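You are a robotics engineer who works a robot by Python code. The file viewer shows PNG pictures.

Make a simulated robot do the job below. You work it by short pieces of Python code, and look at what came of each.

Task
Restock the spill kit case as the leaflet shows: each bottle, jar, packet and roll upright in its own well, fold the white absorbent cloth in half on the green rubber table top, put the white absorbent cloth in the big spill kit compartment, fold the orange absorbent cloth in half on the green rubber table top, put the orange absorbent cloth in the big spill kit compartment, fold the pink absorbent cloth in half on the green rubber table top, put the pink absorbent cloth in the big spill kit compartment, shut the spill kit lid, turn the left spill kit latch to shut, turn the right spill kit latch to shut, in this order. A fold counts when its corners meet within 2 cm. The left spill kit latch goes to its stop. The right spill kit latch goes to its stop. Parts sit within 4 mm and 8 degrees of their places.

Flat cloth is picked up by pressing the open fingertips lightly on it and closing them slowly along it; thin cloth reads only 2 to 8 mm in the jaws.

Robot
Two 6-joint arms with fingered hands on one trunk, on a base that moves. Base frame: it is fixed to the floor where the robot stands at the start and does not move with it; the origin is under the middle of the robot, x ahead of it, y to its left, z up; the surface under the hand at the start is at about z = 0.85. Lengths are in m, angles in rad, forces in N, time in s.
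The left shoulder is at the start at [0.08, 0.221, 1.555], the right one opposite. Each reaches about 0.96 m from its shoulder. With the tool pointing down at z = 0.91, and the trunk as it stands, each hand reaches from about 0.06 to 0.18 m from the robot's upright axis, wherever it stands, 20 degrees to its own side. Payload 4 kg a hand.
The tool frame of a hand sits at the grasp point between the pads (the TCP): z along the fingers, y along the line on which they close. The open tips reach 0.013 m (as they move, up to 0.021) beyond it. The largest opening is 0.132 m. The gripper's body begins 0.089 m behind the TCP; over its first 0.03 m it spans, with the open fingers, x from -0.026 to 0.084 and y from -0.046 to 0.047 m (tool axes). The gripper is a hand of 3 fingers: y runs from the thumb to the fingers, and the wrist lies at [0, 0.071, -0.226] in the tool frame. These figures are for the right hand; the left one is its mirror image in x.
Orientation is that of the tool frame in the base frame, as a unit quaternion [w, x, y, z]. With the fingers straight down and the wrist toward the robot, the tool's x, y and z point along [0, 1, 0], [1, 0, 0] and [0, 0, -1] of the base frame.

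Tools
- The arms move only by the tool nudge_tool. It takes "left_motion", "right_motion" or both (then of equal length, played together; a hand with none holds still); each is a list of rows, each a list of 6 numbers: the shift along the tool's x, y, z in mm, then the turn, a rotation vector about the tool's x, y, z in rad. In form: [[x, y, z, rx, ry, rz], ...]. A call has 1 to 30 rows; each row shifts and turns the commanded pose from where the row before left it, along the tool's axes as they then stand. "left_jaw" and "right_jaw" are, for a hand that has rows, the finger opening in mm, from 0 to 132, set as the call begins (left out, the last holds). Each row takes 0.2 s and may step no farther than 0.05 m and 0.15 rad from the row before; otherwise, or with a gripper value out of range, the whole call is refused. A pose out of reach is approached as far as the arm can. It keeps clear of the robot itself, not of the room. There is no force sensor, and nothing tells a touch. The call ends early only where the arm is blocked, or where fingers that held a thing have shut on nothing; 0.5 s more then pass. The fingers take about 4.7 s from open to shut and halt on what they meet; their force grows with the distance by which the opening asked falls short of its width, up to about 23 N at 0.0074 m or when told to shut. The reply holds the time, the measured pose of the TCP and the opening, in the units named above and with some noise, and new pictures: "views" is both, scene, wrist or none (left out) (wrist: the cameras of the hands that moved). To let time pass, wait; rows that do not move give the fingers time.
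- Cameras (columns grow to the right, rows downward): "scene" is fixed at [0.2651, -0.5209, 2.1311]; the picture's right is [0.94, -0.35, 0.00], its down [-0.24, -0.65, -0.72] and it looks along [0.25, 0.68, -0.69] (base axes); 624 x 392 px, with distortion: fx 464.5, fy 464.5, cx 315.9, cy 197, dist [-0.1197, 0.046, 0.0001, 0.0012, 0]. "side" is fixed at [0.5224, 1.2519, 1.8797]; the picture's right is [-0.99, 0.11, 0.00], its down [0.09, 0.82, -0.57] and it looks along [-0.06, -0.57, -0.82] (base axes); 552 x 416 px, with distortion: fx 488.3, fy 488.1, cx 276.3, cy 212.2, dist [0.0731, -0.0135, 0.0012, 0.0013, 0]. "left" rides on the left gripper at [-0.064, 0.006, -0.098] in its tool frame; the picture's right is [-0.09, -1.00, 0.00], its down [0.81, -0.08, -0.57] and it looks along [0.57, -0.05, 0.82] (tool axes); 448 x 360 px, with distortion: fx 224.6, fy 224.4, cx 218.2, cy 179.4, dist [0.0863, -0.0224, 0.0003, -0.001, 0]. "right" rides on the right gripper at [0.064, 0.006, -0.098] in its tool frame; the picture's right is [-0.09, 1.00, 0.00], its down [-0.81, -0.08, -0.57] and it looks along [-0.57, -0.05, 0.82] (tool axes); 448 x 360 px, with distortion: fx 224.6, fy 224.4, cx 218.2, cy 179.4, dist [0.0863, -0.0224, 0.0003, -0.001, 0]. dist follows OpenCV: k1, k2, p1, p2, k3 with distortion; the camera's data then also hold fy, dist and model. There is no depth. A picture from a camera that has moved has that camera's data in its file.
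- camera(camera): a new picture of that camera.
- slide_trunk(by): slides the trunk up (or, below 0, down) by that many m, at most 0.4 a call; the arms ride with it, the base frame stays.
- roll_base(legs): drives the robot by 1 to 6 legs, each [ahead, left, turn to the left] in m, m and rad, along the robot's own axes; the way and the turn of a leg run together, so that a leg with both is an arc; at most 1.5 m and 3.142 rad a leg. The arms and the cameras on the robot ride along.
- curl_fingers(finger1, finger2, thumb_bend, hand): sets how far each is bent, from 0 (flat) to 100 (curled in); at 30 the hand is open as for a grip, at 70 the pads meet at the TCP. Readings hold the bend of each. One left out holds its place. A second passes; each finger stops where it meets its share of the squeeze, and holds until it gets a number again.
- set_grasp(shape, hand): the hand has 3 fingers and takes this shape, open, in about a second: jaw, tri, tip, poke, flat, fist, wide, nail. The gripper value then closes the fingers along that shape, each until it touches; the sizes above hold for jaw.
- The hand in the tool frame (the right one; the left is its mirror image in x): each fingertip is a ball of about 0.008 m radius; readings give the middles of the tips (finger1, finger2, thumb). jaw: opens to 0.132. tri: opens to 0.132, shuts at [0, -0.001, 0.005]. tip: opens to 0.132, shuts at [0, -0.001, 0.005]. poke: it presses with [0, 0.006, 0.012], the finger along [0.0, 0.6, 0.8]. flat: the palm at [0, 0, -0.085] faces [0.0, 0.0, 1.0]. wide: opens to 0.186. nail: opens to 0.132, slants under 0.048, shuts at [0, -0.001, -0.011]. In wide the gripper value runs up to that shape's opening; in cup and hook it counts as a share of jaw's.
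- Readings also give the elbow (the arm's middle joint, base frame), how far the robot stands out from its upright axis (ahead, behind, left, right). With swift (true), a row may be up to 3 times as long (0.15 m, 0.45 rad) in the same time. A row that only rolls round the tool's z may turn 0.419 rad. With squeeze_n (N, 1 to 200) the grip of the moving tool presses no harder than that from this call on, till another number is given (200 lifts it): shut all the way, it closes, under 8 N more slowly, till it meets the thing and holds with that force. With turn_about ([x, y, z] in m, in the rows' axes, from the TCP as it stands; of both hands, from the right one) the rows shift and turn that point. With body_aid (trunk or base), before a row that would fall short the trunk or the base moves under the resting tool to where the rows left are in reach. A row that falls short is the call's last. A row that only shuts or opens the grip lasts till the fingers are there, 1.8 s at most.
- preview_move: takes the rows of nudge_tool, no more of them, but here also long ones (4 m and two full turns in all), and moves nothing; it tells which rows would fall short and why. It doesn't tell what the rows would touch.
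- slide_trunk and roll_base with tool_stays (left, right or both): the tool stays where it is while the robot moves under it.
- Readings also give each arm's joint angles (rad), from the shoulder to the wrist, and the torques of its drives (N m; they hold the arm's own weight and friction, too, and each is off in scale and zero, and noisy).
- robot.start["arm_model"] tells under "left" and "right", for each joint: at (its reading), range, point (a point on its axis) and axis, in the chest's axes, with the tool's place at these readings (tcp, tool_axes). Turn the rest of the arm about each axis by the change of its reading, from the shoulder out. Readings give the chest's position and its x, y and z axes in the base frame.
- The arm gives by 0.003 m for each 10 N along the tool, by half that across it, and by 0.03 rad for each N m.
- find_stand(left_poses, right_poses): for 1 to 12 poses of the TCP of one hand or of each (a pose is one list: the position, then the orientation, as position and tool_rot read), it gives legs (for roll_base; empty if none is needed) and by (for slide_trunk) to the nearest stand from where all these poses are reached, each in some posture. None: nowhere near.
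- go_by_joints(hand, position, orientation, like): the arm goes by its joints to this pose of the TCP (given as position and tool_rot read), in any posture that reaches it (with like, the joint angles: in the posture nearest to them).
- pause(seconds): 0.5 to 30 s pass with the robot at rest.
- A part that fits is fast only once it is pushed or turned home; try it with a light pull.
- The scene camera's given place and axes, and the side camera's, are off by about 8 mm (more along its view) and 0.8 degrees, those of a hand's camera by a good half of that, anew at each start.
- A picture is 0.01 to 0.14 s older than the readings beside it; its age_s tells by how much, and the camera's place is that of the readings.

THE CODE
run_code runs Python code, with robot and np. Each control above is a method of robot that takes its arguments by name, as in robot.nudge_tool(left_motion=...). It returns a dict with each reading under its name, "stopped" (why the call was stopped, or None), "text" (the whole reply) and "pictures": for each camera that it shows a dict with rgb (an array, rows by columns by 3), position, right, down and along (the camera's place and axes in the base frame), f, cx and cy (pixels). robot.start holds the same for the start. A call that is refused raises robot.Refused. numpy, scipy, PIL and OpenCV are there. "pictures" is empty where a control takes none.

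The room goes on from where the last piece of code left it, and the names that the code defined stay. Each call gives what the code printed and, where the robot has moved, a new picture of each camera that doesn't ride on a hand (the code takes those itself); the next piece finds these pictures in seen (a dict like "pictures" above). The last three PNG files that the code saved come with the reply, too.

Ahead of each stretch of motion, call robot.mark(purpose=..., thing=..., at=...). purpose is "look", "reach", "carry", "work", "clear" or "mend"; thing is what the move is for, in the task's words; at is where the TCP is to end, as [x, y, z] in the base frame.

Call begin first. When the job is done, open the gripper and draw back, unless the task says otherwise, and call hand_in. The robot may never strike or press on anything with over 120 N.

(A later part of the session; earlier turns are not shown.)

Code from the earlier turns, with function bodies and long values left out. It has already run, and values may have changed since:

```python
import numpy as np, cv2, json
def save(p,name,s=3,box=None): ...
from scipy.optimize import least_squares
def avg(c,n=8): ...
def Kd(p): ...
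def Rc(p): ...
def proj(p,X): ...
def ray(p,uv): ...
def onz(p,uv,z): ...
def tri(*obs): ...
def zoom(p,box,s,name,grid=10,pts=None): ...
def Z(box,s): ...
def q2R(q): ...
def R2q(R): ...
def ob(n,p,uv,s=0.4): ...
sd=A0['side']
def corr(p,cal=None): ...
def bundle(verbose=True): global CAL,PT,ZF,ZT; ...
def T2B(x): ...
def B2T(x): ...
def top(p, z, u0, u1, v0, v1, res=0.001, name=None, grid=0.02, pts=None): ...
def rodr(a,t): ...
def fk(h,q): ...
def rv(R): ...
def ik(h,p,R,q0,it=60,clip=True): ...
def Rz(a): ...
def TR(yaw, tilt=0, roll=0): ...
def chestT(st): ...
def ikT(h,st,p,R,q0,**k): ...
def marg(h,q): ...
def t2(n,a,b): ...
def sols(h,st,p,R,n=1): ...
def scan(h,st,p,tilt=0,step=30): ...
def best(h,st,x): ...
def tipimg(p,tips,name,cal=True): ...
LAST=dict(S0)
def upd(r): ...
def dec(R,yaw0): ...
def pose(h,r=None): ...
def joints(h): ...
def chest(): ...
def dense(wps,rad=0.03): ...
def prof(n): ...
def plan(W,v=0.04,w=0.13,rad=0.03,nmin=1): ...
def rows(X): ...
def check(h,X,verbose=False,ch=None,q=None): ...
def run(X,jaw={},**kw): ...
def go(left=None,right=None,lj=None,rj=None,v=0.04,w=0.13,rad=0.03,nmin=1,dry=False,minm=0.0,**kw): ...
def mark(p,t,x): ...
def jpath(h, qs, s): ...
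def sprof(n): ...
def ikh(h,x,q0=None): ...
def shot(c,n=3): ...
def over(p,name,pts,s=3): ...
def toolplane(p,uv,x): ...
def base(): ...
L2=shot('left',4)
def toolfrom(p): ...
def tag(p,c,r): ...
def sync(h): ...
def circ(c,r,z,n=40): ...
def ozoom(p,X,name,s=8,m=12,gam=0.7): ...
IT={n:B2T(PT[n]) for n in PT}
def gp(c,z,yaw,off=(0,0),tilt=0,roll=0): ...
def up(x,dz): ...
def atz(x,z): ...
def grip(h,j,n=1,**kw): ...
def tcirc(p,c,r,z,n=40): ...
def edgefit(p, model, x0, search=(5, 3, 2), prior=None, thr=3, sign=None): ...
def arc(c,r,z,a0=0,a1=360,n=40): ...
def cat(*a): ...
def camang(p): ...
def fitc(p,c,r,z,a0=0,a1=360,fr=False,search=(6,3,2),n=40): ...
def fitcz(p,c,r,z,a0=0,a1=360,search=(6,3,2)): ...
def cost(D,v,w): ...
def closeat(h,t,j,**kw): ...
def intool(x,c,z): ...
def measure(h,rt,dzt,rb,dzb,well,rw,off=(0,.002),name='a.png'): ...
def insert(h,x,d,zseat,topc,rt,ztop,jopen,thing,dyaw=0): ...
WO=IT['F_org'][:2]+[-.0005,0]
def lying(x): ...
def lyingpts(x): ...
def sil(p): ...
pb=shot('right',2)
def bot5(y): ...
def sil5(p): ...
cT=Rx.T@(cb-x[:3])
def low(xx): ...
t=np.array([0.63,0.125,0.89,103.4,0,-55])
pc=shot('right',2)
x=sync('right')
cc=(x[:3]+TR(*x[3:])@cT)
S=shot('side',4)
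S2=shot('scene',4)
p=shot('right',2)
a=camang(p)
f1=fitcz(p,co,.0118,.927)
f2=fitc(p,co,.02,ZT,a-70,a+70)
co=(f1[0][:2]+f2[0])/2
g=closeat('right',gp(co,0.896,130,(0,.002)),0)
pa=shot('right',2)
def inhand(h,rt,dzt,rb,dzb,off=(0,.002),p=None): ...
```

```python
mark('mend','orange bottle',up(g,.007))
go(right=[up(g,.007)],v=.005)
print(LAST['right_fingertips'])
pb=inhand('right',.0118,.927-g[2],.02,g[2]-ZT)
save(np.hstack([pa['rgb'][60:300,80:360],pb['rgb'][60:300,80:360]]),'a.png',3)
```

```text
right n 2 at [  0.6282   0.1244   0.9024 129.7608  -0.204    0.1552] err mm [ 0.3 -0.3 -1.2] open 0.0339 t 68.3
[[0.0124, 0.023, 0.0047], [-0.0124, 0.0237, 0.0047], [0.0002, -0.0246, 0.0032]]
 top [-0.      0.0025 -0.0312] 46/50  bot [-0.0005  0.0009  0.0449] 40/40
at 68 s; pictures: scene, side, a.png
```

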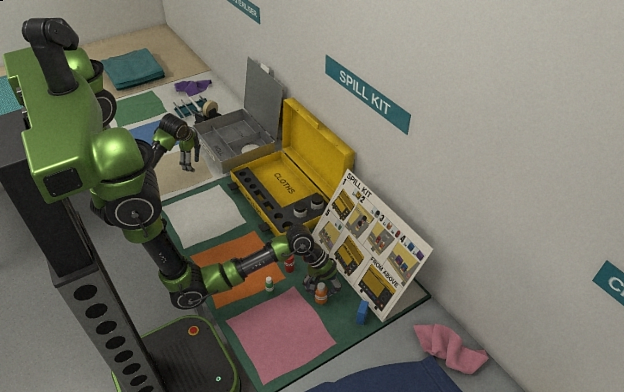

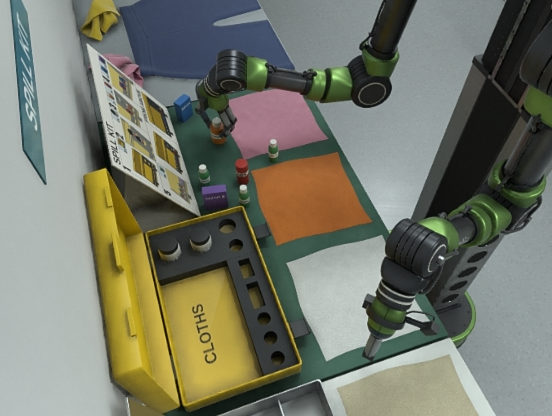

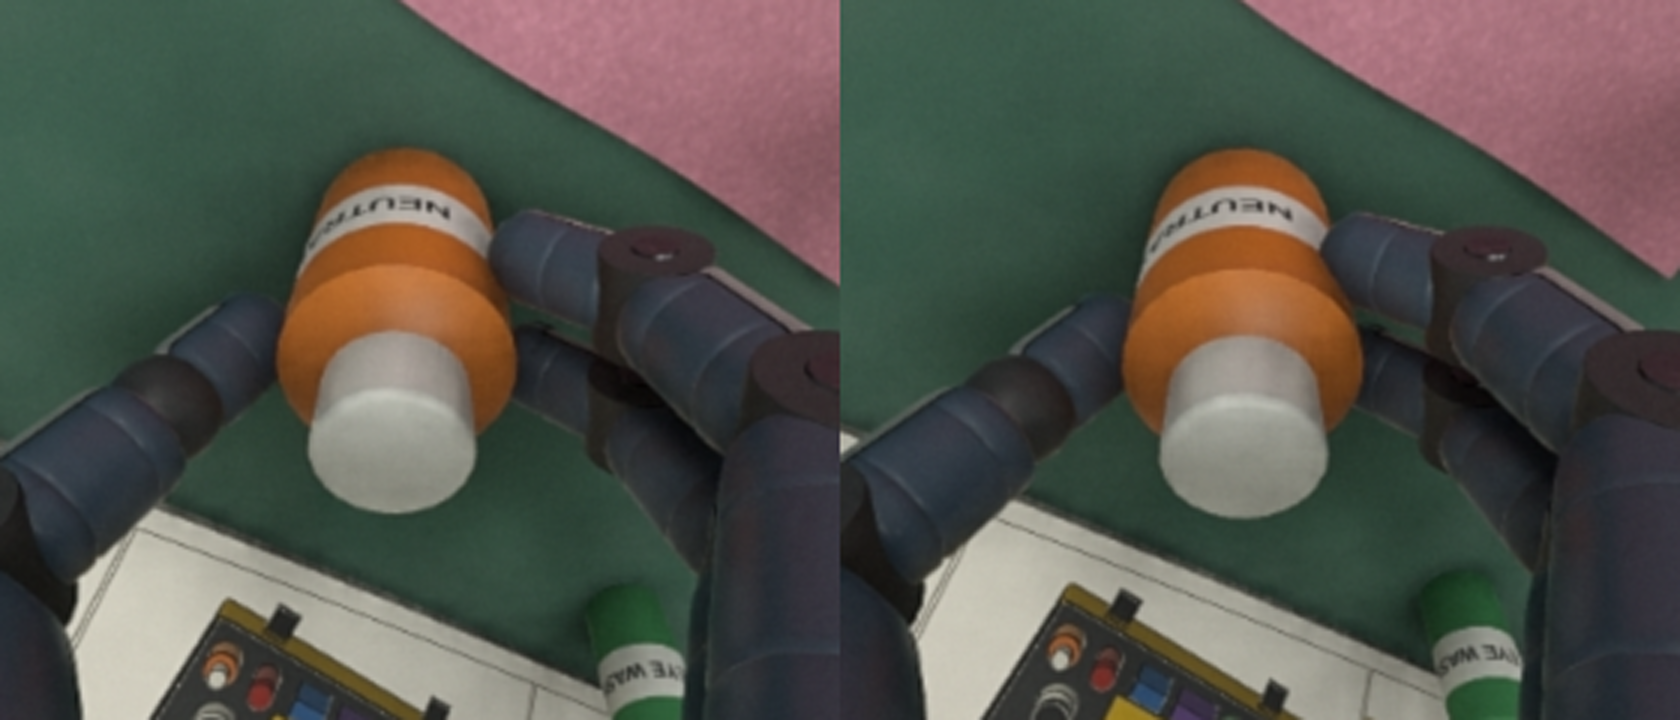

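```python
r=upd(robot.pause(seconds=1.0));print(r['right_opening'],r['right_fingertips'])
pc=inhand('right',.0118,.927-g[2],.02,g[2]-ZT)
save(np.hstack([pb['rgb'][60:300,80:360],pc['rgb'][60:300,80:360]]),'a.png',3)
```

```text
0.0339 [[0.0124, 0.023, 0.0047], [-0.0124, 0.0237, 0.0047], [0.0002, -0.0246, 0.0032]]
 top [-0.      0.0025 -0.0311] 46/50  bot [-0.0004  0.0009  0.0449] 40/40
at 69 s; pictures: scene, side, a.png
```

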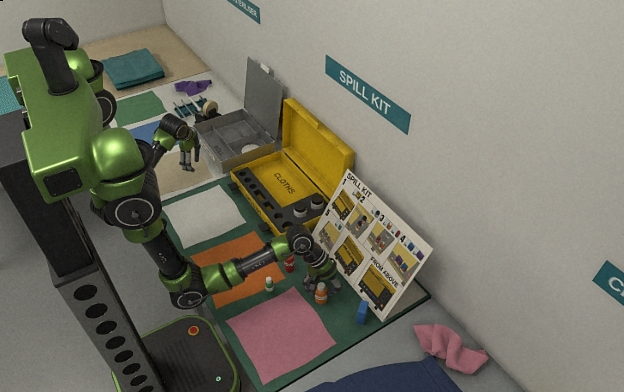

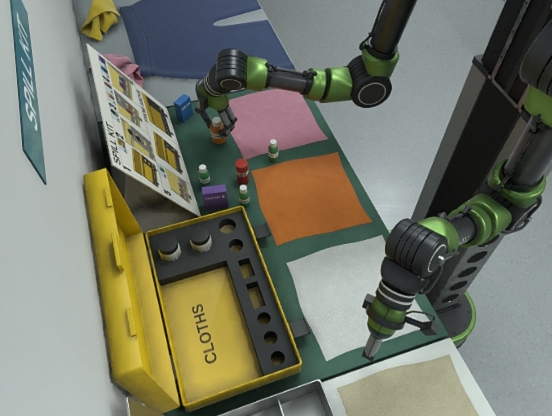

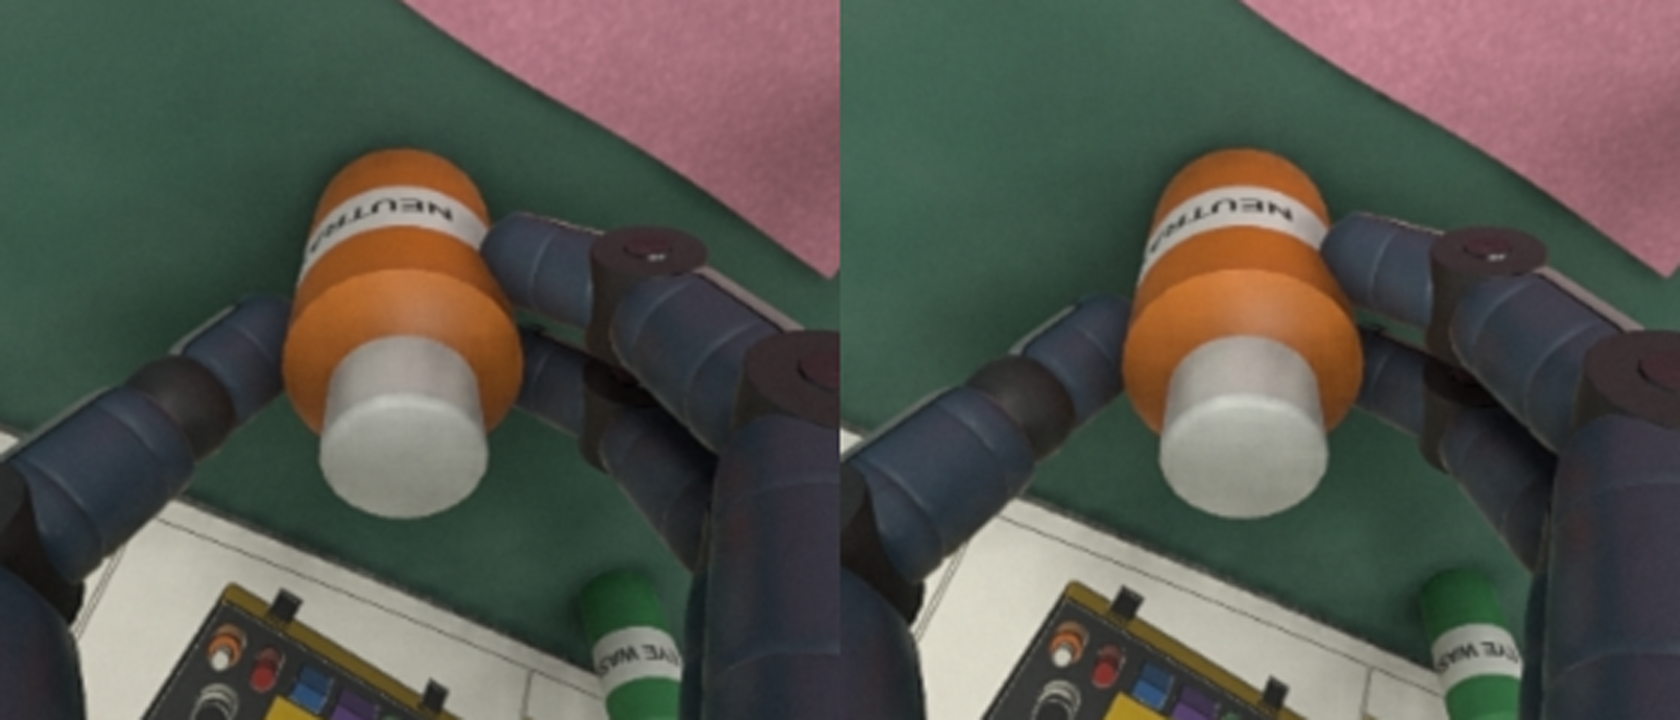

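```python
x=sync('right');gz=g[2]
w=gp(WO,0.904,165,(0,.001),tilt=-1.1)
mark('carry','orange bottle',w)
SLOW=[0.975,0.94,0.012]
def cost(D,v,w):
    d=np.diff(D,axis=0);z=(D[1:,2]+D[:-1,2])/2
    ve=v*np.ones(len(d)) if SLOW is None else np.interp(z,[SLOW[1],SLOW[0]],[min(v,SLOW[2]),v])
    if SLOW is not None: ve=np.where(d[:,2]>0,np.maximum(ve,min(v,UPV)),ve)
    return np.r_[0,np.cumsum(np.maximum(np.linalg.norm(d[:,:3],axis=1)/ve,np.radians(np.linalg.norm(d[:,3:],axis=1))/w)+1e-9)]
UPV=.016
go(right=[atz(x,.99),atz(w,.99),atz(w,.945)],rad=[.03,.03],v=.03)
x,t,b,wl=measure('right',.0118,.0312,.020,.0449,WO,.0213,off=(0,.0015))
```

```text
right n 19 at [  0.6888   0.4394   0.9429 164.6431  -0.8851   0.2644] err mm [ 1.7  0.3 -2.1] open 0.0339 t 73.4
tcp [  0.6877   0.44     0.943  164.8358  -0.9807   0.1162] 
 top (array([0.6859, 0.4404]), '36/40') [ 0.0001  0.0023 -0.0312] 
 bot (array([0.6862, 0.4411]), '34/40') [-0.0008  0.001   0.0449] 
 well (array([0.6861, 0.4392]), '40/40') prior [0.6862 0.4394]  corr mm [-0.0823 -1.8982] [ 0.0028 -1.7406]
a.png box (154, 68, 272, 261) s 5
at 73 s; pictures: scene, side, a.png
```

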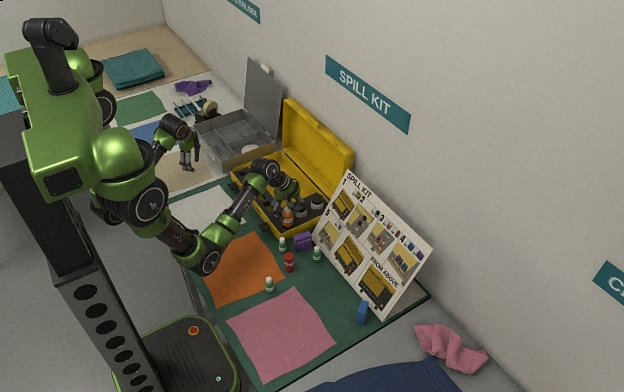

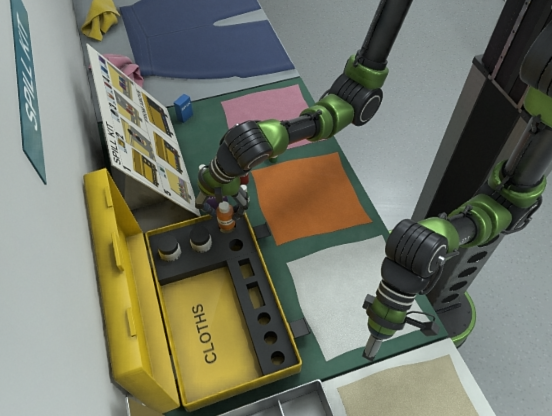

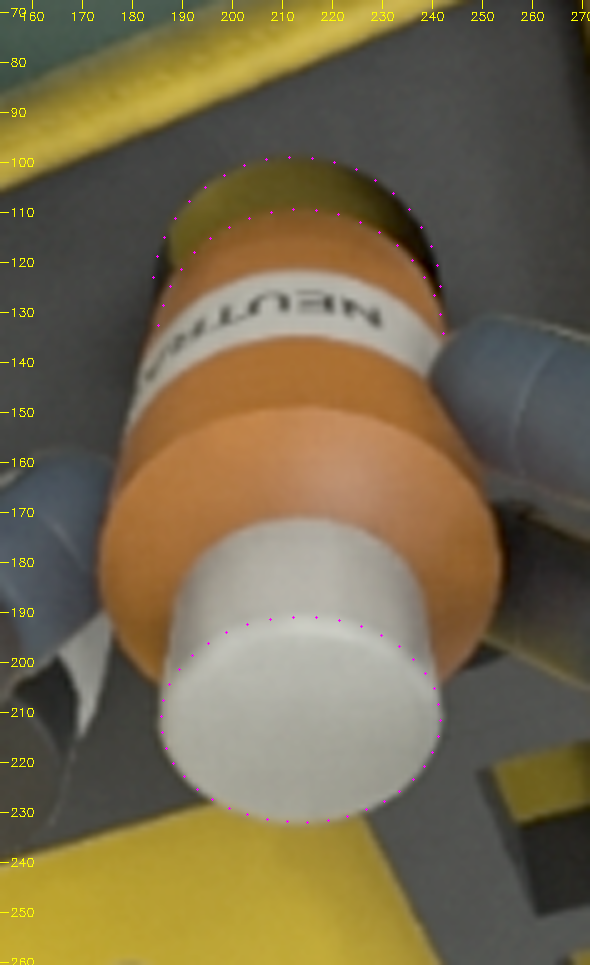

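```python
ok=insert('right',x,np.array([0,-.0014]),0.9035,t,.0118,.927,46,'orange bottle')
def reach(h,g,thing,j,via=[],zt=.978):
    x=sync(h);mark('reach',thing,g)
    go(**{h:[atz(x,zt)]+via+[atz(g,zt),g],h[0]+'j':j},rad=[.025]+[.08]*len(via)+[.025],v=.045)
    print(sync(h),g);return shot(h,2)
if ok:
    UPV=.022
    g=gp(IT['red'],0.898,162,(0,.002))
    p=reach('right',g,'red roll',45);a=camang(p)
    f1=fitcz(p,IT['red'],.016,.924);f2=fitc(p,IT['red'],.016,ZT,a-70,a+70,fr=True);print(f1,f2,IT['red'])
    save(p,'a.png',2)
```

```text
right n 5 at [  0.6893   0.4378   0.9036 164.6431  -0.8851   0.2644] err mm [ 1.6 -0.8  0.1] open 0.0339 t 74.9
seated top (array([0.6863, 0.4385, 0.9352]), '45/50') expected z 0.9345
seat [  0.6882   0.4383   0.9038 164.8025  -0.9339   0.1072] True
right open 0.0448 [[0.0115, 0.0302, 0.0049], [-0.0113, 0.0317, 0.0048], [0.0004, -0.0315, 0.0047]] None 76.3
right n 14 at [  0.6079   0.2881   0.8987 162.2947   0.1763   0.3165] err mm [ 2.  -1.   0.7] open 0.0448 t 79.4
[  0.6066   0.2887   0.8987 162.3611   0.0892   0.1679] [  0.6059   0.2891   0.898  162.       0.       0.    ]
(array([0.6034, 0.2895, 0.9234]), '45/50') (array([0.6032, 0.289 , 0.016 ]), '39/40') [0.604  0.2897 0.9228]
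at 79 s; pictures: scene, side, a.png
```

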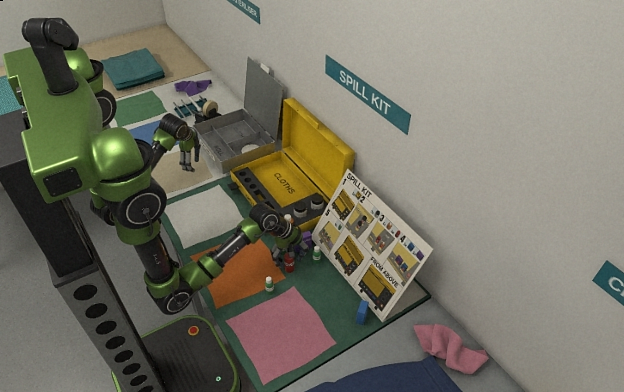

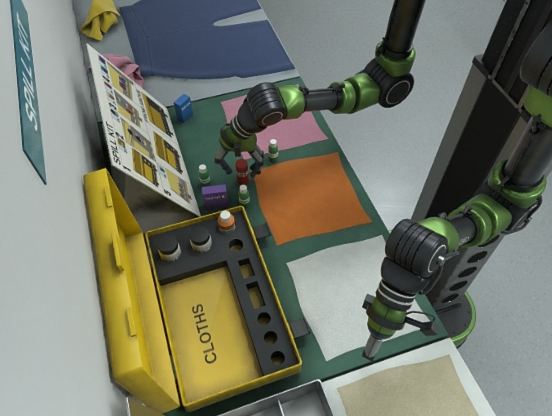

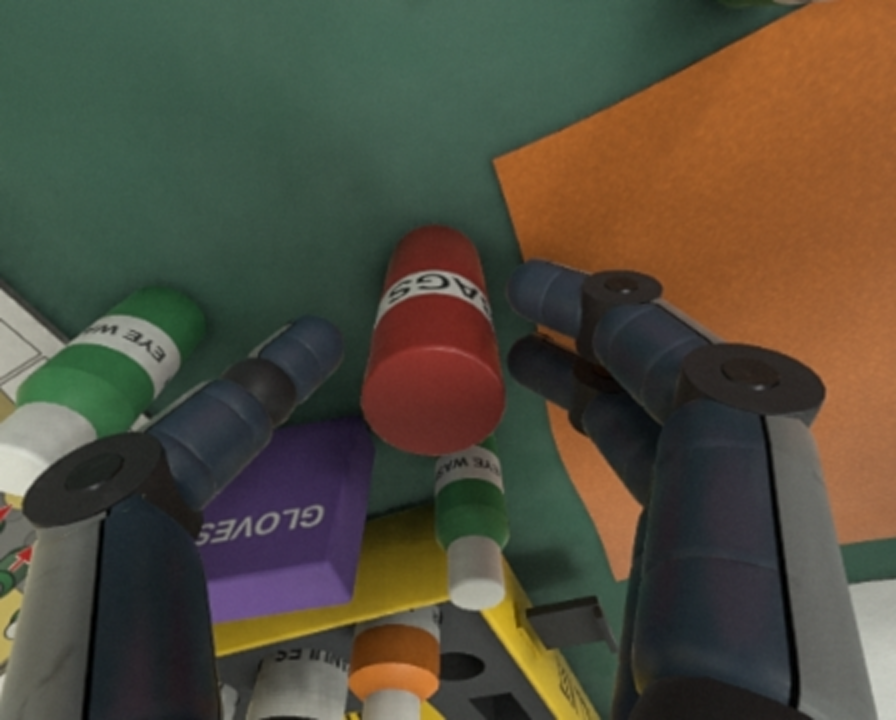

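```python
def closeat(h,t,j,n=3,**kw):
    x=sync(h);r=rows(np.array([x,t]))+[[0]*6]*n
    r=upd(robot.nudge_tool(**{h+'_motion':r,h+'_jaw':j},**kw));x=sync(h);print(h,'closed',r[h+'_opening'],r[h+'_fingertips'],r['stopped'],x,r['clock']);return x
def inhand(h,rt,dzt,rb,dzb,off=(0,.002),p=None):
    p=p or shot(h,2);x=sync(h);a=camang(p);c0=x[:3]+TR(*x[3:])@[off[0],off[1],0]
    t=fitcz(p,c0,rt,x[2]+dzt,search=(10,4,2));b=fitc(p,c0,rb,x[2]-dzb,a-70,a+70,search=(4,2,2))
    T,B=intool(x,t[0],t[0][2]),intool(x,b[0],x[2]-dzb)
    print(' top',T,t[1],' bot',B,b[1]);return p,T,B,int(t[1].split('/')[0])
def takecyl(h,c,yaw,z,rt,zt,rb,well,wyaw,rw,thing,zc=.997,off=(0,.002),via=[]):
    global UPV
    g=closeat(h,gp(c,z,yaw,off),0)
    w=gp(well,g[2]+.0075,wyaw,off);mark('carry',thing,w)
    go(**{h:[up(g,.007)]},v=.005)
    p,T,B,k=inhand(h,rt,zt-g[2],rb,g[2]-ZT,off)
    ax=(B-T)/np.linalg.norm(B-T);print('axis',ax)
    if k<25 or abs(T[2]+zt-g[2])>.0025 or ax[2]<np.cos(np.radians(5)):
        save(p,'a.png',3);raise RuntimeError('grip doubtful')
    w=gp(well,g[2]+.0075,wyaw,B[:2],tilt=np.degrees(ax[1]))
    R=TR(*w[3:]);w[:2]=np.array(well[:2])-(R@B)[:2]
    UPV=.016;x=sync(h)
    r=go(**{h:[atz(x,zc)]+via+[atz(w,zc),atz(w,ZF+.011+g[2]-ZT)]},rad=[.03]+[.06]*len(via)+[.03],v=.03);UPV=.022
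    if r['stopped']: raise RuntimeError(r['stopped'])
    return (g,)+measure(h,rt,-T[2],rb,g[2]-ZT,np.array(well),rw,off=T[:2])
g,x,t,b,wl=takecyl('right',(.6033,.2893),162,.8987,.016,.9234,.0157,IT['F_red'][:2]+[-.0005,0],175,.0173,'red roll')
```

```text
right closed 0.0256 [[0.0116, 0.0196, 0.0048], [-0.0119, 0.02, 0.0044], [-0.0002, -0.0198, 0.003]] None [  0.6046   0.2883   0.8981 161.8522   0.0668   0.1696] 80.8
right n 2 at [  0.606    0.2876   0.9051 161.809    0.1007   0.4006] err mm [ 1.4 -0.6 -0. ] open 0.0256 t 81.7
 top [-0.0001  0.0042 -0.027 ] 21/50  bot [-0.0002  0.0007  0.0464] 40/40
axis [-0.0013 -0.0479  0.9989]
Traceback (most recent call last):
  File "code41", line 25, in <module>
    g,x,t,b,wl=takecyl('right',(.6033,.2893),162,.8987,.016,.9234,.0157,IT['F_red'][:2]+[-.0005,0],175,.0173,'red roll')
               ~~~~~~~^^^^^^^^^^^^^^^^^^^^^^^^^^^^^^^^^^^^^^^^^^^^^^^^^^^^^^^^^^^^^^^^^^^^^^^^^^^^^^^^^^^^^^^^^^^^^^^^^^
  File "code41", line 18, in takecyl
    save(p,'a.png',3);raise RuntimeError('grip doubtful')
                      ^^^^^^^^^^^^^^^^^^^^^^^^^^^^^^^^^^^
RuntimeError: grip doubtful
at 82 s; pictures: scene, side, a.png
```

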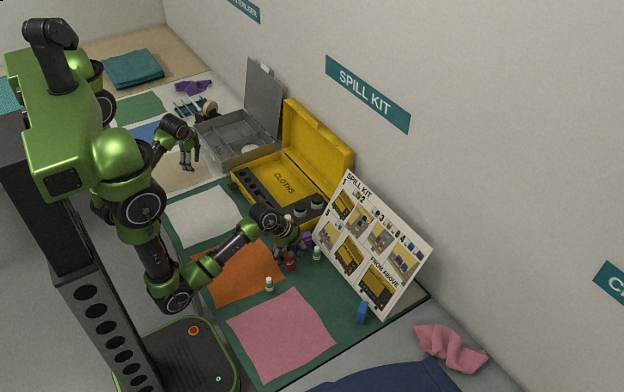

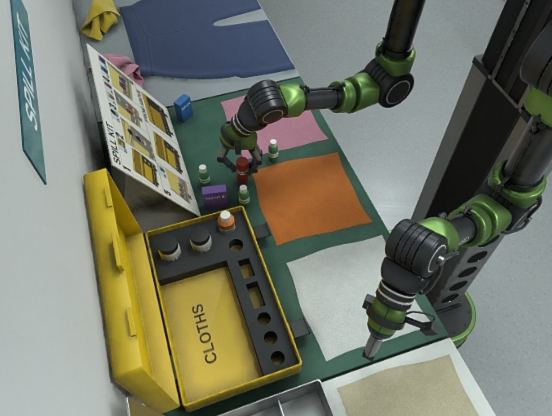

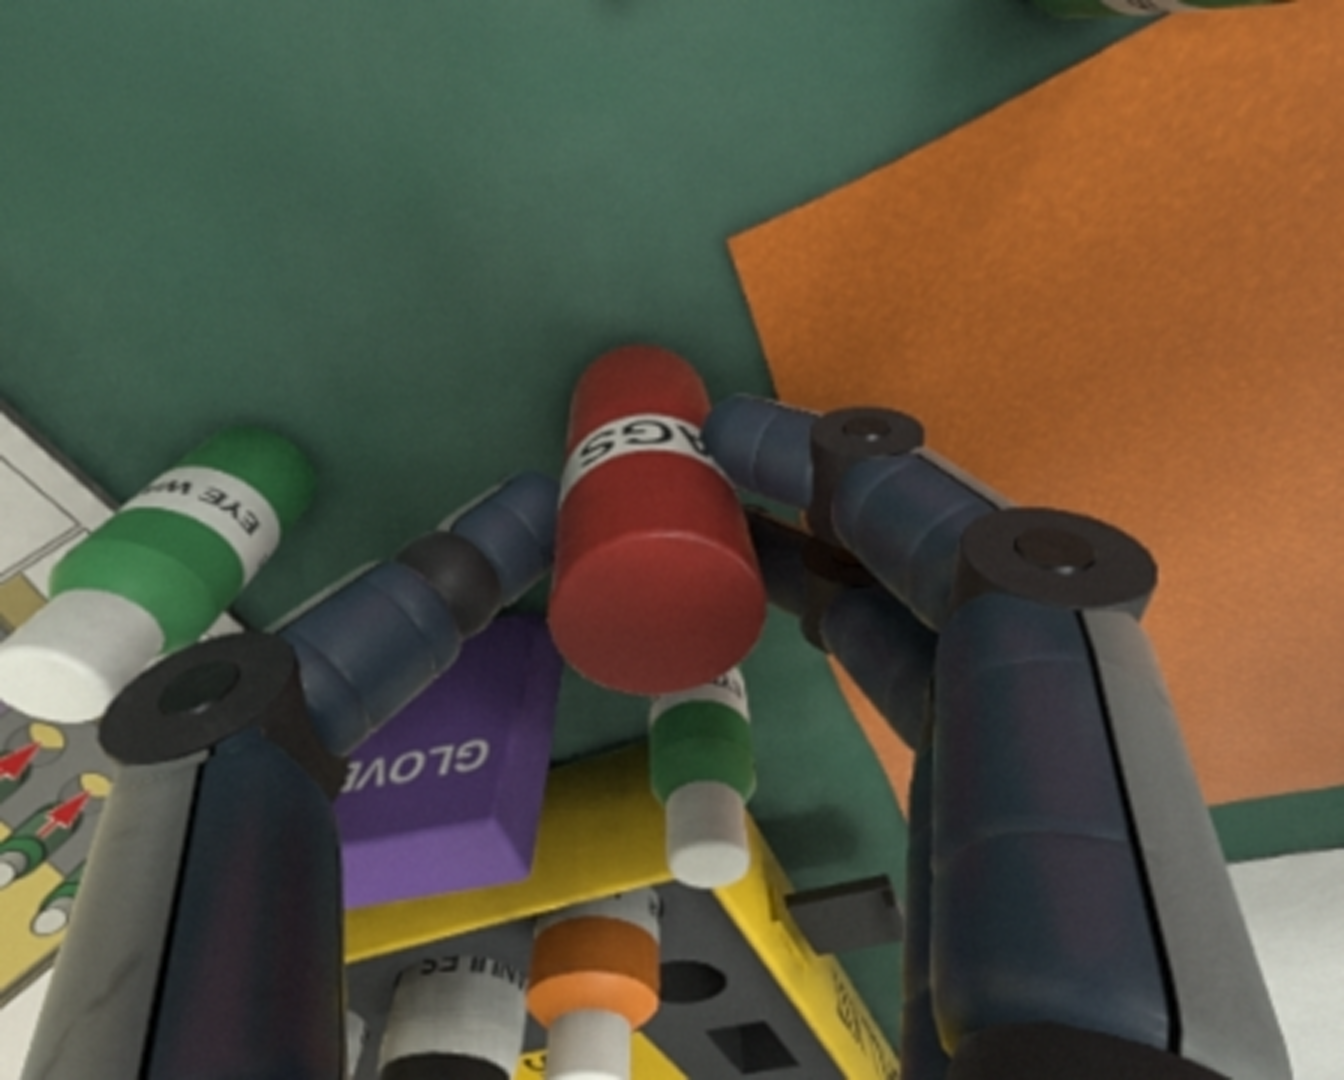

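```python
def cylm(p,L,rb,rt,Ls):
    cam=B2T(corr(p)['position'])
    def m(y):
        c=y[:3];d=np.array([y[3],y[4],1.]);d/=np.linalg.norm(d);o=cam-c;o-=d*(o@d);D=np.linalg.norm(o);o/=D;e=np.cross(d,o);k=rb/D
        P=[];T=[]
        for sg in(1,-1):
            for s in np.linspace(.003,min(Ls-.003,.03),8): P.append(c+s*d+rb*(k*o+sg*np.sqrt(1-k*k)*e));T.append(d)
        for t in np.linspace(-1.1,1.1,20): P.append(c+.0004*d+(rb-.0002)*(np.cos(t)*o+np.sin(t)*e));T.append(-np.sin(t)*o+np.cos(t)*e)
        for t in np.linspace(-np.pi,np.pi,40,endpoint=False): P.append(c+L*d+rt*(np.cos(t)*o+np.sin(t)*e));T.append(-np.sin(t)*o+np.cos(t)*e)
        return T2B(np.array(P)),T2B(np.array(T))
    return m
def cylfit(h,p,dims,B,ax,search=(8,4,2,2)):
    x=sync(h);R=TR(*x[3:]);c=x[:3]+R@B;d=-R@ax
    y,k,N,_=edgefit(p,cylm(p,*dims),np.r_[c,d[0]/d[2],d[1]/d[2]],search,prior=[.005,.005,.003,.08,.08])
    d=np.array([y[3],y[4],1.]);d/=np.linalg.norm(d)
    B2=R.T@(y[:3]-x[:3]);ax2=-R.T@d
    print(' cyl bottom',y[:3],'lean deg',np.degrees(y[3:]),'in tool',B2,ax2,'%d/%d'%(k,N));return y,B2,ax2,k/N
def level(well,z,yaw,B,ax):
    s=least_squares(lambda a:(TR(yaw,a[0],a[1])@ax)[:2],[0,0]).x
    R=TR(yaw,*s);return np.r_[np.array([well[0],well[1],z])-R@B,yaw,s]
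def carrycyl(h,dims,B,ax,well,wyaw,rw,thing,via=[],zc=.997):
    global UPV
    w=level(well,ZF+.011,wyaw,B,ax);mark('carry',thing,up(w,-.038));UPV=.016;x=sync(h)
    r=go(**{h:[atz(x,zc)]+via+[atz(w,zc),w]},rad=[.03]+[.06]*len(via)+[.03],v=.03);UPV=.022
    if r['stopped']: raise RuntimeError(r['stopped'])
    p=shot(h,3);y,B,ax,k=cylfit(h,p,dims,B,ax,(3,2,2));a=camang(p)
    wl=fitc(p,well,rw,ZF,a-60,a+60,search=(2,2));print(' well',wl,'prior',well[:2],'corr mm',(wl[0]-y[:2])*1000)
    ozoom(p,[cylm(p,*dims)(y)[0],arc(wl[0],rw,ZF,a-80,a+80,20)[0]],'a.png',m=30,s=5)
    return y,B,ax,wl[0]
RED=(.0717,.016,.016,.0717)
p=shot('right',2);y,B,ax,k=cylfit('right',p,RED,np.array([-.0002,.0007,.0455]),np.array([0,-.045,1.]))
if k>.6: y,B,ax,wl=carrycyl('right',RED,B,ax,IT['F_red'][:2]+[-.0005,0],175,.0173,'red roll')
```

```text
cyl bottom [0.6042 0.2877 0.8604] lean deg [-2.832   1.6741] in tool [0.0003 0.0005 0.045 ] [ 0.0091 -0.0553  0.9984] 65/76
right n 16 at [  0.6856   0.4981   0.9422 174.9614  -3.2015  -0.6989] err mm [ 1.6 -0.9  0.6] open 0.0253 t 86.1
 cyl bottom [0.681  0.4995 0.8975] lean deg [ 0.99   -0.6878] in tool [0.0001 0.0008 0.0449] [ 0.0047 -0.0389  0.9992] 58/76
 well (array([0.6806, 0.4992]), '40/40') prior [0.681  0.4994] corr mm [-0.3941 -0.3191]
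a.png box (150, 75, 283, 260) s 5
at 86 s; pictures: scene, side, a.png
```

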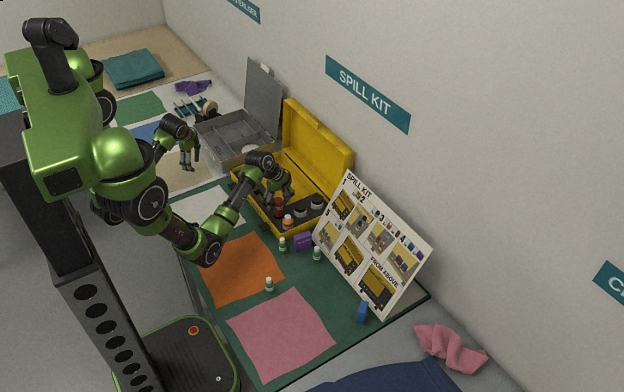

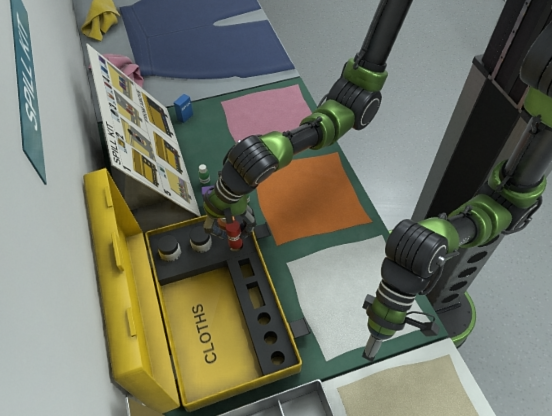

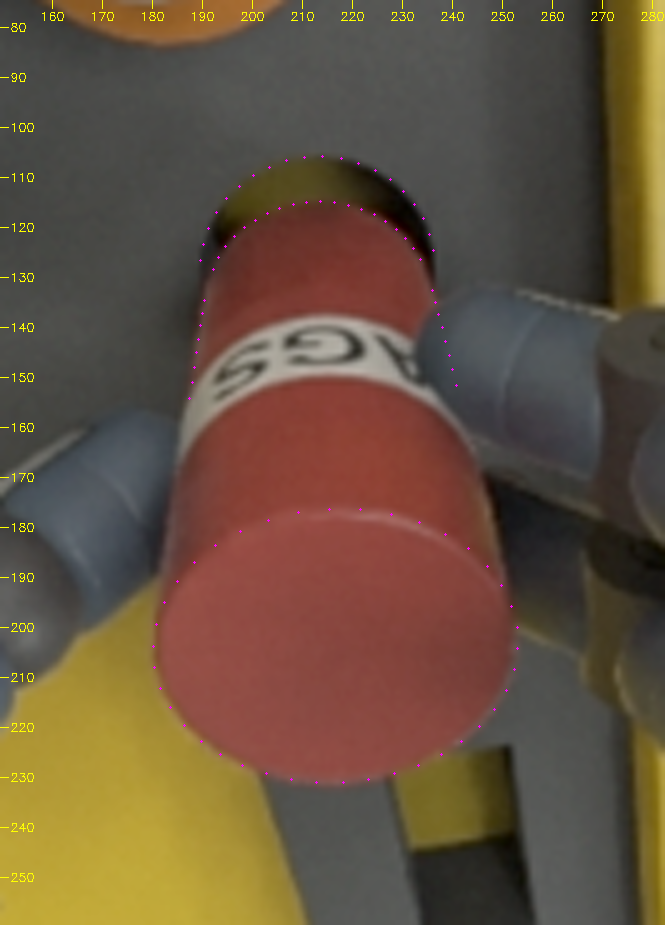

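```python
def seat(h,wl,B,ax,thing,j,refit,zb=.8593):
    x=sync(h);t=level(wl,zb,x[3],B,ax);mark('carry',thing,t)
    go(**{h:[atz(t,x[2]-.005),t]},v=.012,rad=.003)
    x2=sync(h);p=shot(h,2);zz=refit(p);ok=abs(x2[2]-t[2])<.0025 and abs(zz-zb)<.003
    print('seat',x2,zz,ok)
    if ok: mark('clear',thing,x2);grip(h,j)
    else: save(p,'a.png',3)
    return ok
def topz(h,dims,B,ax):
    def f(p):
        x=sync(h);c=x[:3]+TR(*x[3:])@(B-dims[0]*ax);r=fitcz(p,c,dims[2],c[2]);print(' top',r);return r[0][2]-dims[0]
    return f
ok=seat('right',wl+[.0002,.0001],B,ax,'red roll',38,topz('right',RED,B,ax))
def boxm(p,dims,names=None):
    # y: bottom centre(3), yaw of long axis, lean x2 ; edges visible from the camera
    cam=B2T(corr(p)['position']);a,b,H=dims
    def fr(y):
        d=np.array([y[4],y[5],1.]);d/=np.linalg.norm(d);e=np.array([np.cos(y[3]),np.sin(y[3]),0]);e-=d*(e@d);e/=np.linalg.norm(e);return y[:3],e,np.cross(d,e),d
    sel={}
    def m(y):
        c,e,n,d=fr(y);ax=[e,n,d];hf=[a/2,b/2,H/2];cc=c+d*H/2;P=[];T=[]
        for i in range(3):
            j,k=(i+1)%3,(i+2)%3
            for sj in(1,-1):
                for sk in(1,-1):
                    key=(i,sj,sk)
                    if key not in sel: sel[key]=(sj*(cam-cc)@ax[j]>hf[j]+.002) or (sk*(cam-cc)@ax[k]>hf[k]+.002)
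                    if sel[key]:
                        for s in np.linspace(-.85,.85,10): P.append(cc+s*hf[i]*ax[i]+sj*hf[j]*ax[j]+sk*hf[k]*ax[k]);T.append(ax[i])
        return T2B(np.array(P)),T2B(np.array(T))
    m.fr=fr
    return m
def boxstand(p,dims,c,ang,free=False):
    def mk(y): return boxm(p,dims if not free else y[3:6])(np.r_[y[0],y[1],ZT,y[2],0,0])
    y0=np.r_[c[0],c[1],np.radians(ang),dims] if free else np.r_[c[0],c[1],np.radians(ang)]
    y,k,N,_=edgefit(p,mk,y0,(6,3,2),prior=[.005,.005,.1,.002,.002,.002][:len(y0)])
    print('box',y,np.degrees(y[2]),k,N);ozoom(p,[mk(y)[0]],'a.png',m=40,s=5);return y
if ok:
    g=gp((.6957,-.0004),0.897,127.3,(0,0))
    p=reach('right',g,'blue packet',36,via=[(0.66,0.3,.978,155,0,0)])
    yb=boxstand(p,(.046,.022,.067),(.6957,-.0004),37.3,True)
```

```text
right n 5 at [  0.6848   0.4984   0.9051 174.94    -2.0373   0.1094] err mm [ 1.5 -0.6  0.9] open 0.0256 t 87.4
 top (array([0.681 , 0.4995, 0.9321]), '42/50')
seat [  0.6836   0.4989   0.9052 175.1174  -2.0756  -0.0489] 0.8604181238475137 True
right open 0.0384 [[0.0117, 0.0271, 0.0049], [-0.0119, 0.0272, 0.0055], [0.0005, -0.0282, 0.0038]] None 88.7
right n 21 at [  0.6955  -0.0004   0.8974 127.1984  -0.0482   0.1039] err mm [-0.2 -0.   0.4] open 0.0358 t 94.1
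[  0.6945   0.       0.8975 127.2783  -0.2152  -0.0599] [  0.6957  -0.0004   0.897  127.3      0.       0.    ]
Traceback (most recent call last):
  File "code43", line 42, in <module>
    yb=boxstand(p,(.046,.022,.067),(.6957,-.0004),37.3,True)
  File "code43", line 37, in boxstand
    y,k,N,_=edgefit(p,mk,y0,(6,3,2),prior=[.005,.005,.1,.002,.002,.002][:len(y0)])
            ~~~~~~~^^^^^^^^^^^^^^^^^^^^^^^^^^^^^^^^^^^^^^^^^^^^^^^^^^^^^^^^^^^^^^^
  File "code21", line 22, in edgefit
    so=least_squares(f,x,loss='cauchy',x_scale=.001);x=so.x
  File "code21", line 20, in f
    r=np.sum((proj(q,model(y)[0])-E)*n,1)[ok]/.3
              ~~~~~~~~~~~~~~~~~~~^~
ValueError: operands could not be broadcast together with shapes (90,2) (70,2)
at 94 s; pictures: scene, side
```

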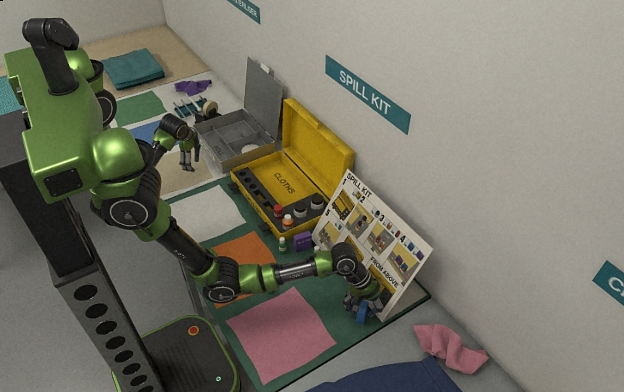

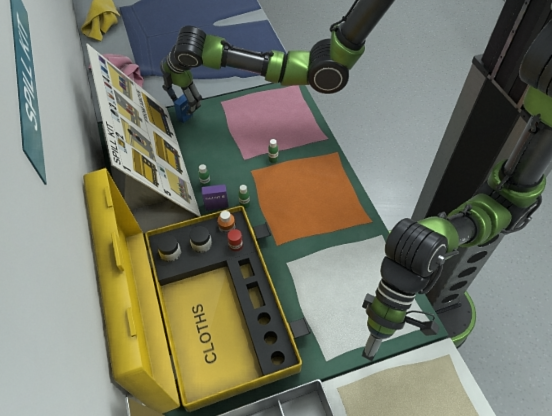

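```python
def boxm(p,dims):
    cam=B2T(corr(p)['position'])
    def fr(y):
        d=np.array([y[4],y[5],1.]);d/=np.linalg.norm(d);e=np.array([np.cos(y[3]),np.sin(y[3]),0]);e-=d*(e@d);e/=np.linalg.norm(e);return y[:3],e,np.cross(d,e),d
    sel={}
    def m(y,dm=None):
        a,b,H=dims if dm is None else dm
        c,e,n,d=fr(y);ax=[e,n,d];hf=[a/2,b/2,H/2];cc=c+d*H/2;P=[];T=[]
        for i in range(3):
            j,k=(i+1)%3,(i+2)%3
            for sj in(1,-1):
                for sk in(1,-1):
                    key=(i,sj,sk)
                    if key not in sel: sel[key]=(sj*(cam-cc)@ax[j]>hf[j]+.002) or (sk*(cam-cc)@ax[k]>hf[k]+.002)
                    if sel[key]:
                        for s in np.linspace(-.85,.85,10): P.append(cc+s*hf[i]*ax[i]+sj*hf[j]*ax[j]+sk*hf[k]*ax[k]);T.append(ax[i])
        return T2B(np.array(P)),T2B(np.array(T))
    m.fr=fr
    return m
def boxstand(p,dims,c,ang,free=False):
    M_=boxm(p,dims)
    def mk(y): return M_(np.r_[y[0],y[1],ZT,y[2],0,0],y[3:6] if free else None)
    y0=np.r_[c[0],c[1],np.radians(ang),dims] if free else np.r_[c[0],c[1],np.radians(ang)]
    y,k,N,_=edgefit(p,mk,y0,(6,3,2),prior=[.005,.005,.1,.002,.002,.002][:len(y0)])
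    print('box',y,np.degrees(y[2]),k,N);ozoom(p,[mk(y)[0]],'a.png',m=40,s=5);return y
yb=boxstand(p,(.046,.022,.067),(.6957,-.0004),37.3,True)
def rectm(y,z,n=8):
    c=np.array([y[0],y[1],z]);e=np.array([np.cos(y[2]),np.sin(y[2]),0]);f=np.array([-e[1],e[0],0]);P=[];T=[]
    for s in np.linspace(-.8,.8,n):
        for sg in(1,-1):
            P+=[c+s*y[3]/2*e+sg*y[4]/2*f,c+sg*y[3]/2*e+s*y[4]/2*f];T+=[e,f]
    return T2B(np.array(P)),T2B(np.array(T))
WR={}
for n,y0 in(('blue',[.6765,.5665,np.pi/2,.049,.026]),('purple',[.6765,.637,np.pi/2,.062,.026])):
    for P_ in(sd,L2):
        y,k,N,_=edgefit(P_,lambda y:rectm(y,ZF),y0,(2,1.5,1.5),prior=[.004,.004,.03,.003,.003]);print(n,y,np.degrees(y[2]),k,N)
        if P_ is sd: WR[n]=y
```

```text
box [0.6971 0.0003 0.6409 0.0465 0.0238 0.0675] 36.722110249935916 59 70
a.png box (133, 65, 274, 277) s 5
blue [0.6766 0.5665 1.5738 0.0487 0.0269] 90.1703498769629 32 32
blue [0.6768 0.5657 1.571  0.0486 0.0261] 90.00950692650778 32 32
purple [0.6764 0.6375 1.5722 0.0626 0.0272] 90.07851480520998 32 32
purple [0.6766 0.6368 1.5762 0.0629 0.0262] 90.30871402102211 32 32
at 94 s; pictures: a.png
```

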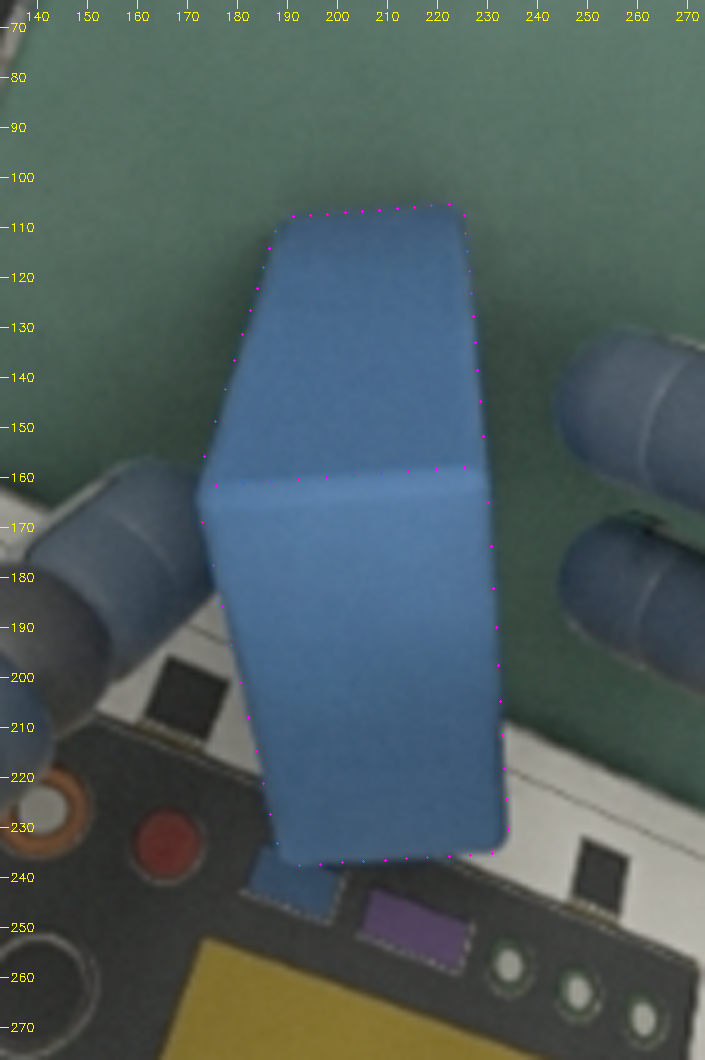

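```python
def boxfit(h,p,dims,B,RB,search=(8,4,2,2)):
    x=sync(h);R=TR(*x[3:]);c=x[:3]+R@B;Q=R@RB;d=Q[:,2];M_=boxm(p,dims)
    y,k,N,_=edgefit(p,M_,np.r_[c,np.arctan2(Q[1,0],Q[0,0]),d[0]/d[2],d[1]/d[2]],search,prior=[.005,.005,.002,.08,.08,.08])
    c,e,n,d=M_.fr(y);B2=R.T@(c-x[:3]);RB2=R.T@np.array([e,n,d]).T
    print(' box bottom',c,'ang',np.degrees(y[3]),'lean',np.degrees(y[4:]),'in tool',B2,-RB2[:,2],'%d/%d'%(k,N));return y,B2,RB2,k/N,M_
def boxlevel(c,z,ang,B,RB,yaw0):
    R=Rz(ang)@RB.T;return np.r_[np.array([c[0],c[1],z])-R@B,dec(R,yaw0)]
def takebox(h,yb,dims,z,yaw,wr,wyaw,thing,via=[],roll=0):
    global UPV
    g=closeat(h,gp(yb[:2],z,yaw,(0,-.0003),roll=roll),0)
    R=TR(*g[3:]);B=R.T@(np.r_[yb[:2],ZT]-g[:3]);RB=R.T@Rz(yb[2])
    ang=wr[2]+np.pi*np.round((yb[2]+np.radians(wyaw-yaw)-wr[2])/np.pi)
    mark('carry',thing,boxlevel(wr,.859,ang,B,RB,wyaw))
    go(**{h:[up(g,.007)]},v=.005)
    p=shot(h,2);y,B2,RB2,k,M_=boxfit(h,p,dims,B,RB)
    if k<.6 or np.linalg.norm(B2-B)>.005: ozoom(p,[M_(y)[0]],'a.png',m=40,s=5);raise RuntimeError('doubtful')
    B,RB=B2,RB2
    w=boxlevel(wr,ZF+.011,ang,B,RB,wyaw);UPV=.016;x=sync(h);print(w)
    r=go(**{h:[atz(x,.997)]+via+[atz(w,.997),w]},rad=[.03]+[.06]*len(via)+[.03],v=.033);UPV=.022
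    if r['stopped']: raise RuntimeError(r['stopped'])
    p=shot(h,3);y,B,RB,k,M_=boxfit(h,p,dims,B,RB,(3,2,2))
    ozoom(p,[M_(y)[0],rectm(wr,ZF)[0]],'a.png',m=30,s=5)
    return p,y,B,RB,ang
BLUE=(.0465,.0238,.0675);WB=np.array([.6762,.5662,np.pi/2,.0487,.0267])
p,y,B,RB,ang=takebox('right',yb,BLUE,.8975,126.7,WB,180,'blue packet',via=[(0.66,0.3,.997,152,0,0)])
```

```text
right closed 0.0208 [[0.0124, 0.0178, 0.0047], [-0.0117, 0.0179, 0.0048], [0.0006, -0.0159, 0.0031]] None [  0.6971   0.0002   0.8968 126.8032   0.1014  -0.1153] 95.5
right n 2 at [  0.6983   0.0001   0.9037 126.6862   0.2561  -0.0086] err mm [ 1.2 -0.1 -0.1] open 0.0208 t 96.4
 box bottom [ 0.6994 -0.0001  0.8601] ang 35.79535747200942 lean [-3.3166  3.2117] in tool [-0.0011 -0.0016  0.0436] [-0.0097 -0.0769  0.997 ] 54/70
[  0.678    0.5656   0.9403 180.9517  -4.412    0.5573]
right n 26 at [  0.6811   0.5661   0.9391 180.6292  -4.8023   0.5862] err mm [ 3.1  0.5 -1.2] open 0.0202 t 102.4
 box bottom [0.6772 0.5667 0.8955] ang 90.15889727784828 lean [1.8165 0.6567] in tool [-0.0005 -0.001   0.0439] [ 0.0047 -0.0516  0.9987] 48/70
a.png box (150, 66, 271, 268) s 5
at 102 s; pictures: scene, side, a.png
```

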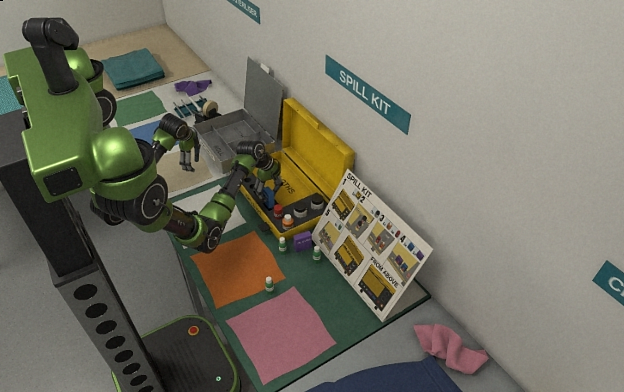

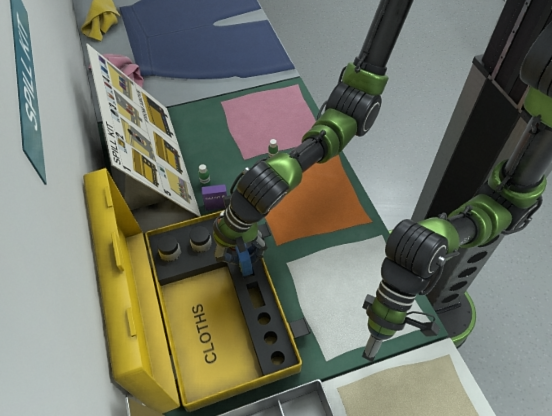

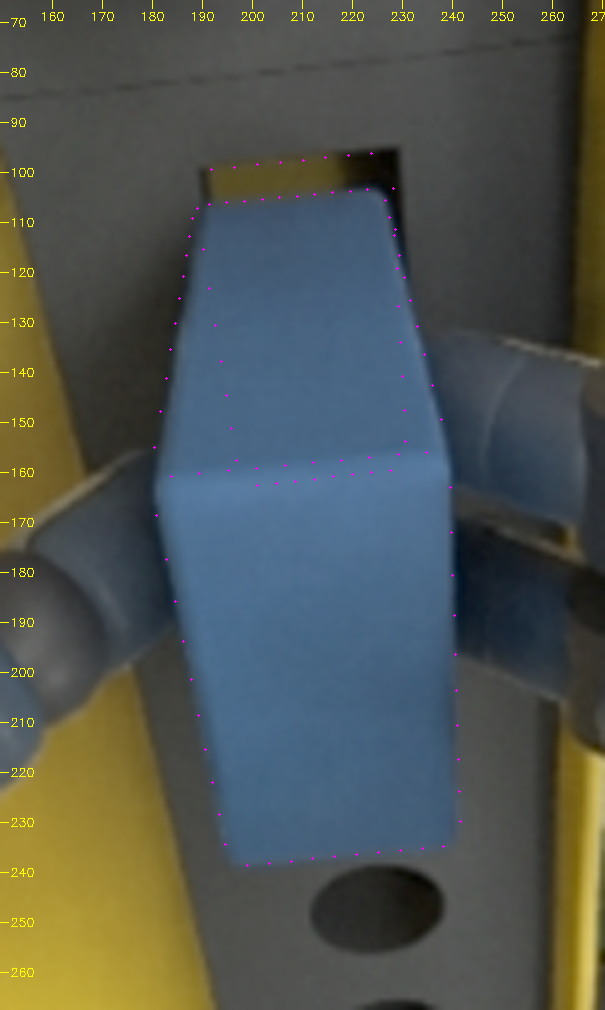

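```python
zz=Z((150,66),5);cs=B2T(onz(corr(p),[zz(201,168),zz(401,148)],ZF));print(cs,cs.mean(0)+[0,.0487/2,0])
def seatbox(h,c,ang,dims,B,RB,thing,j,zb=.8593):
    x=sync(h);t=boxlevel(c,zb,ang,B,RB,x[3]);mark('carry',thing,t)
    go(**{h:[atz(t,x[2]-.003),t]},v=.012,rad=.003,w=.03)
    x2=sync(h);p=shot(h,2)
    M_=boxm(p,dims);R=TR(*x2[3:]);cc=x2[:3]+R@B
    def mk(y):
        P,T=M_(y);z=B2T(M_(y0)[0])[:,2];return P[z>ZF+.012],T[z>ZF+.012]
    y0=np.r_[cc,ang,0,0];y,k,N,_=edgefit(p,mk,y0,(6,3,2),prior=[.002,.002,.005,.03,.03,.03])
    ok=abs(x2[2]-t[2])<.0025 and abs(y[2]-zb)<.003;print('seat',x2,t,y,k,N,ok)
    ozoom(p,[mk(y)[0]],'b.png',m=40,s=4)
    if ok: mark('clear',thing,x2);grip(h,j)
    return ok
cw=(cs.mean(0)[:2]+[0,.0487/2]+WB[:2])/2
ok=seatbox('right',cw,ang,BLUE,B,RB,'blue packet',34)
```

```text
[[0.6883 0.5415 0.8857]
 [0.6615 0.5416 0.8857]] [0.6749 0.5659 0.8857]
right n 5 at [  0.6782   0.5636   0.9035 180.7189  -2.7224   0.2534] err mm [ 1.3 -1.7  0.3] open 0.0202 t 103.8
seat [  0.6768   0.5642   0.9036 180.7602  -2.7688  -0.0232] [  0.6768   0.5653   0.9032 180.6187  -2.9553  -0.269 ] [ 0.6756  0.5677  0.8586  1.5672  0.0005 -0.0262] 44 48 True
b.png box (141, 92, 281, 279) s 4
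right open 0.0346 [[0.0124, 0.0248, 0.0044], [-0.0116, 0.0248, 0.0056], [-0.0006, -0.0257, 0.0036]] None 105.0
at 105 s; pictures: scene, side, b.png
```

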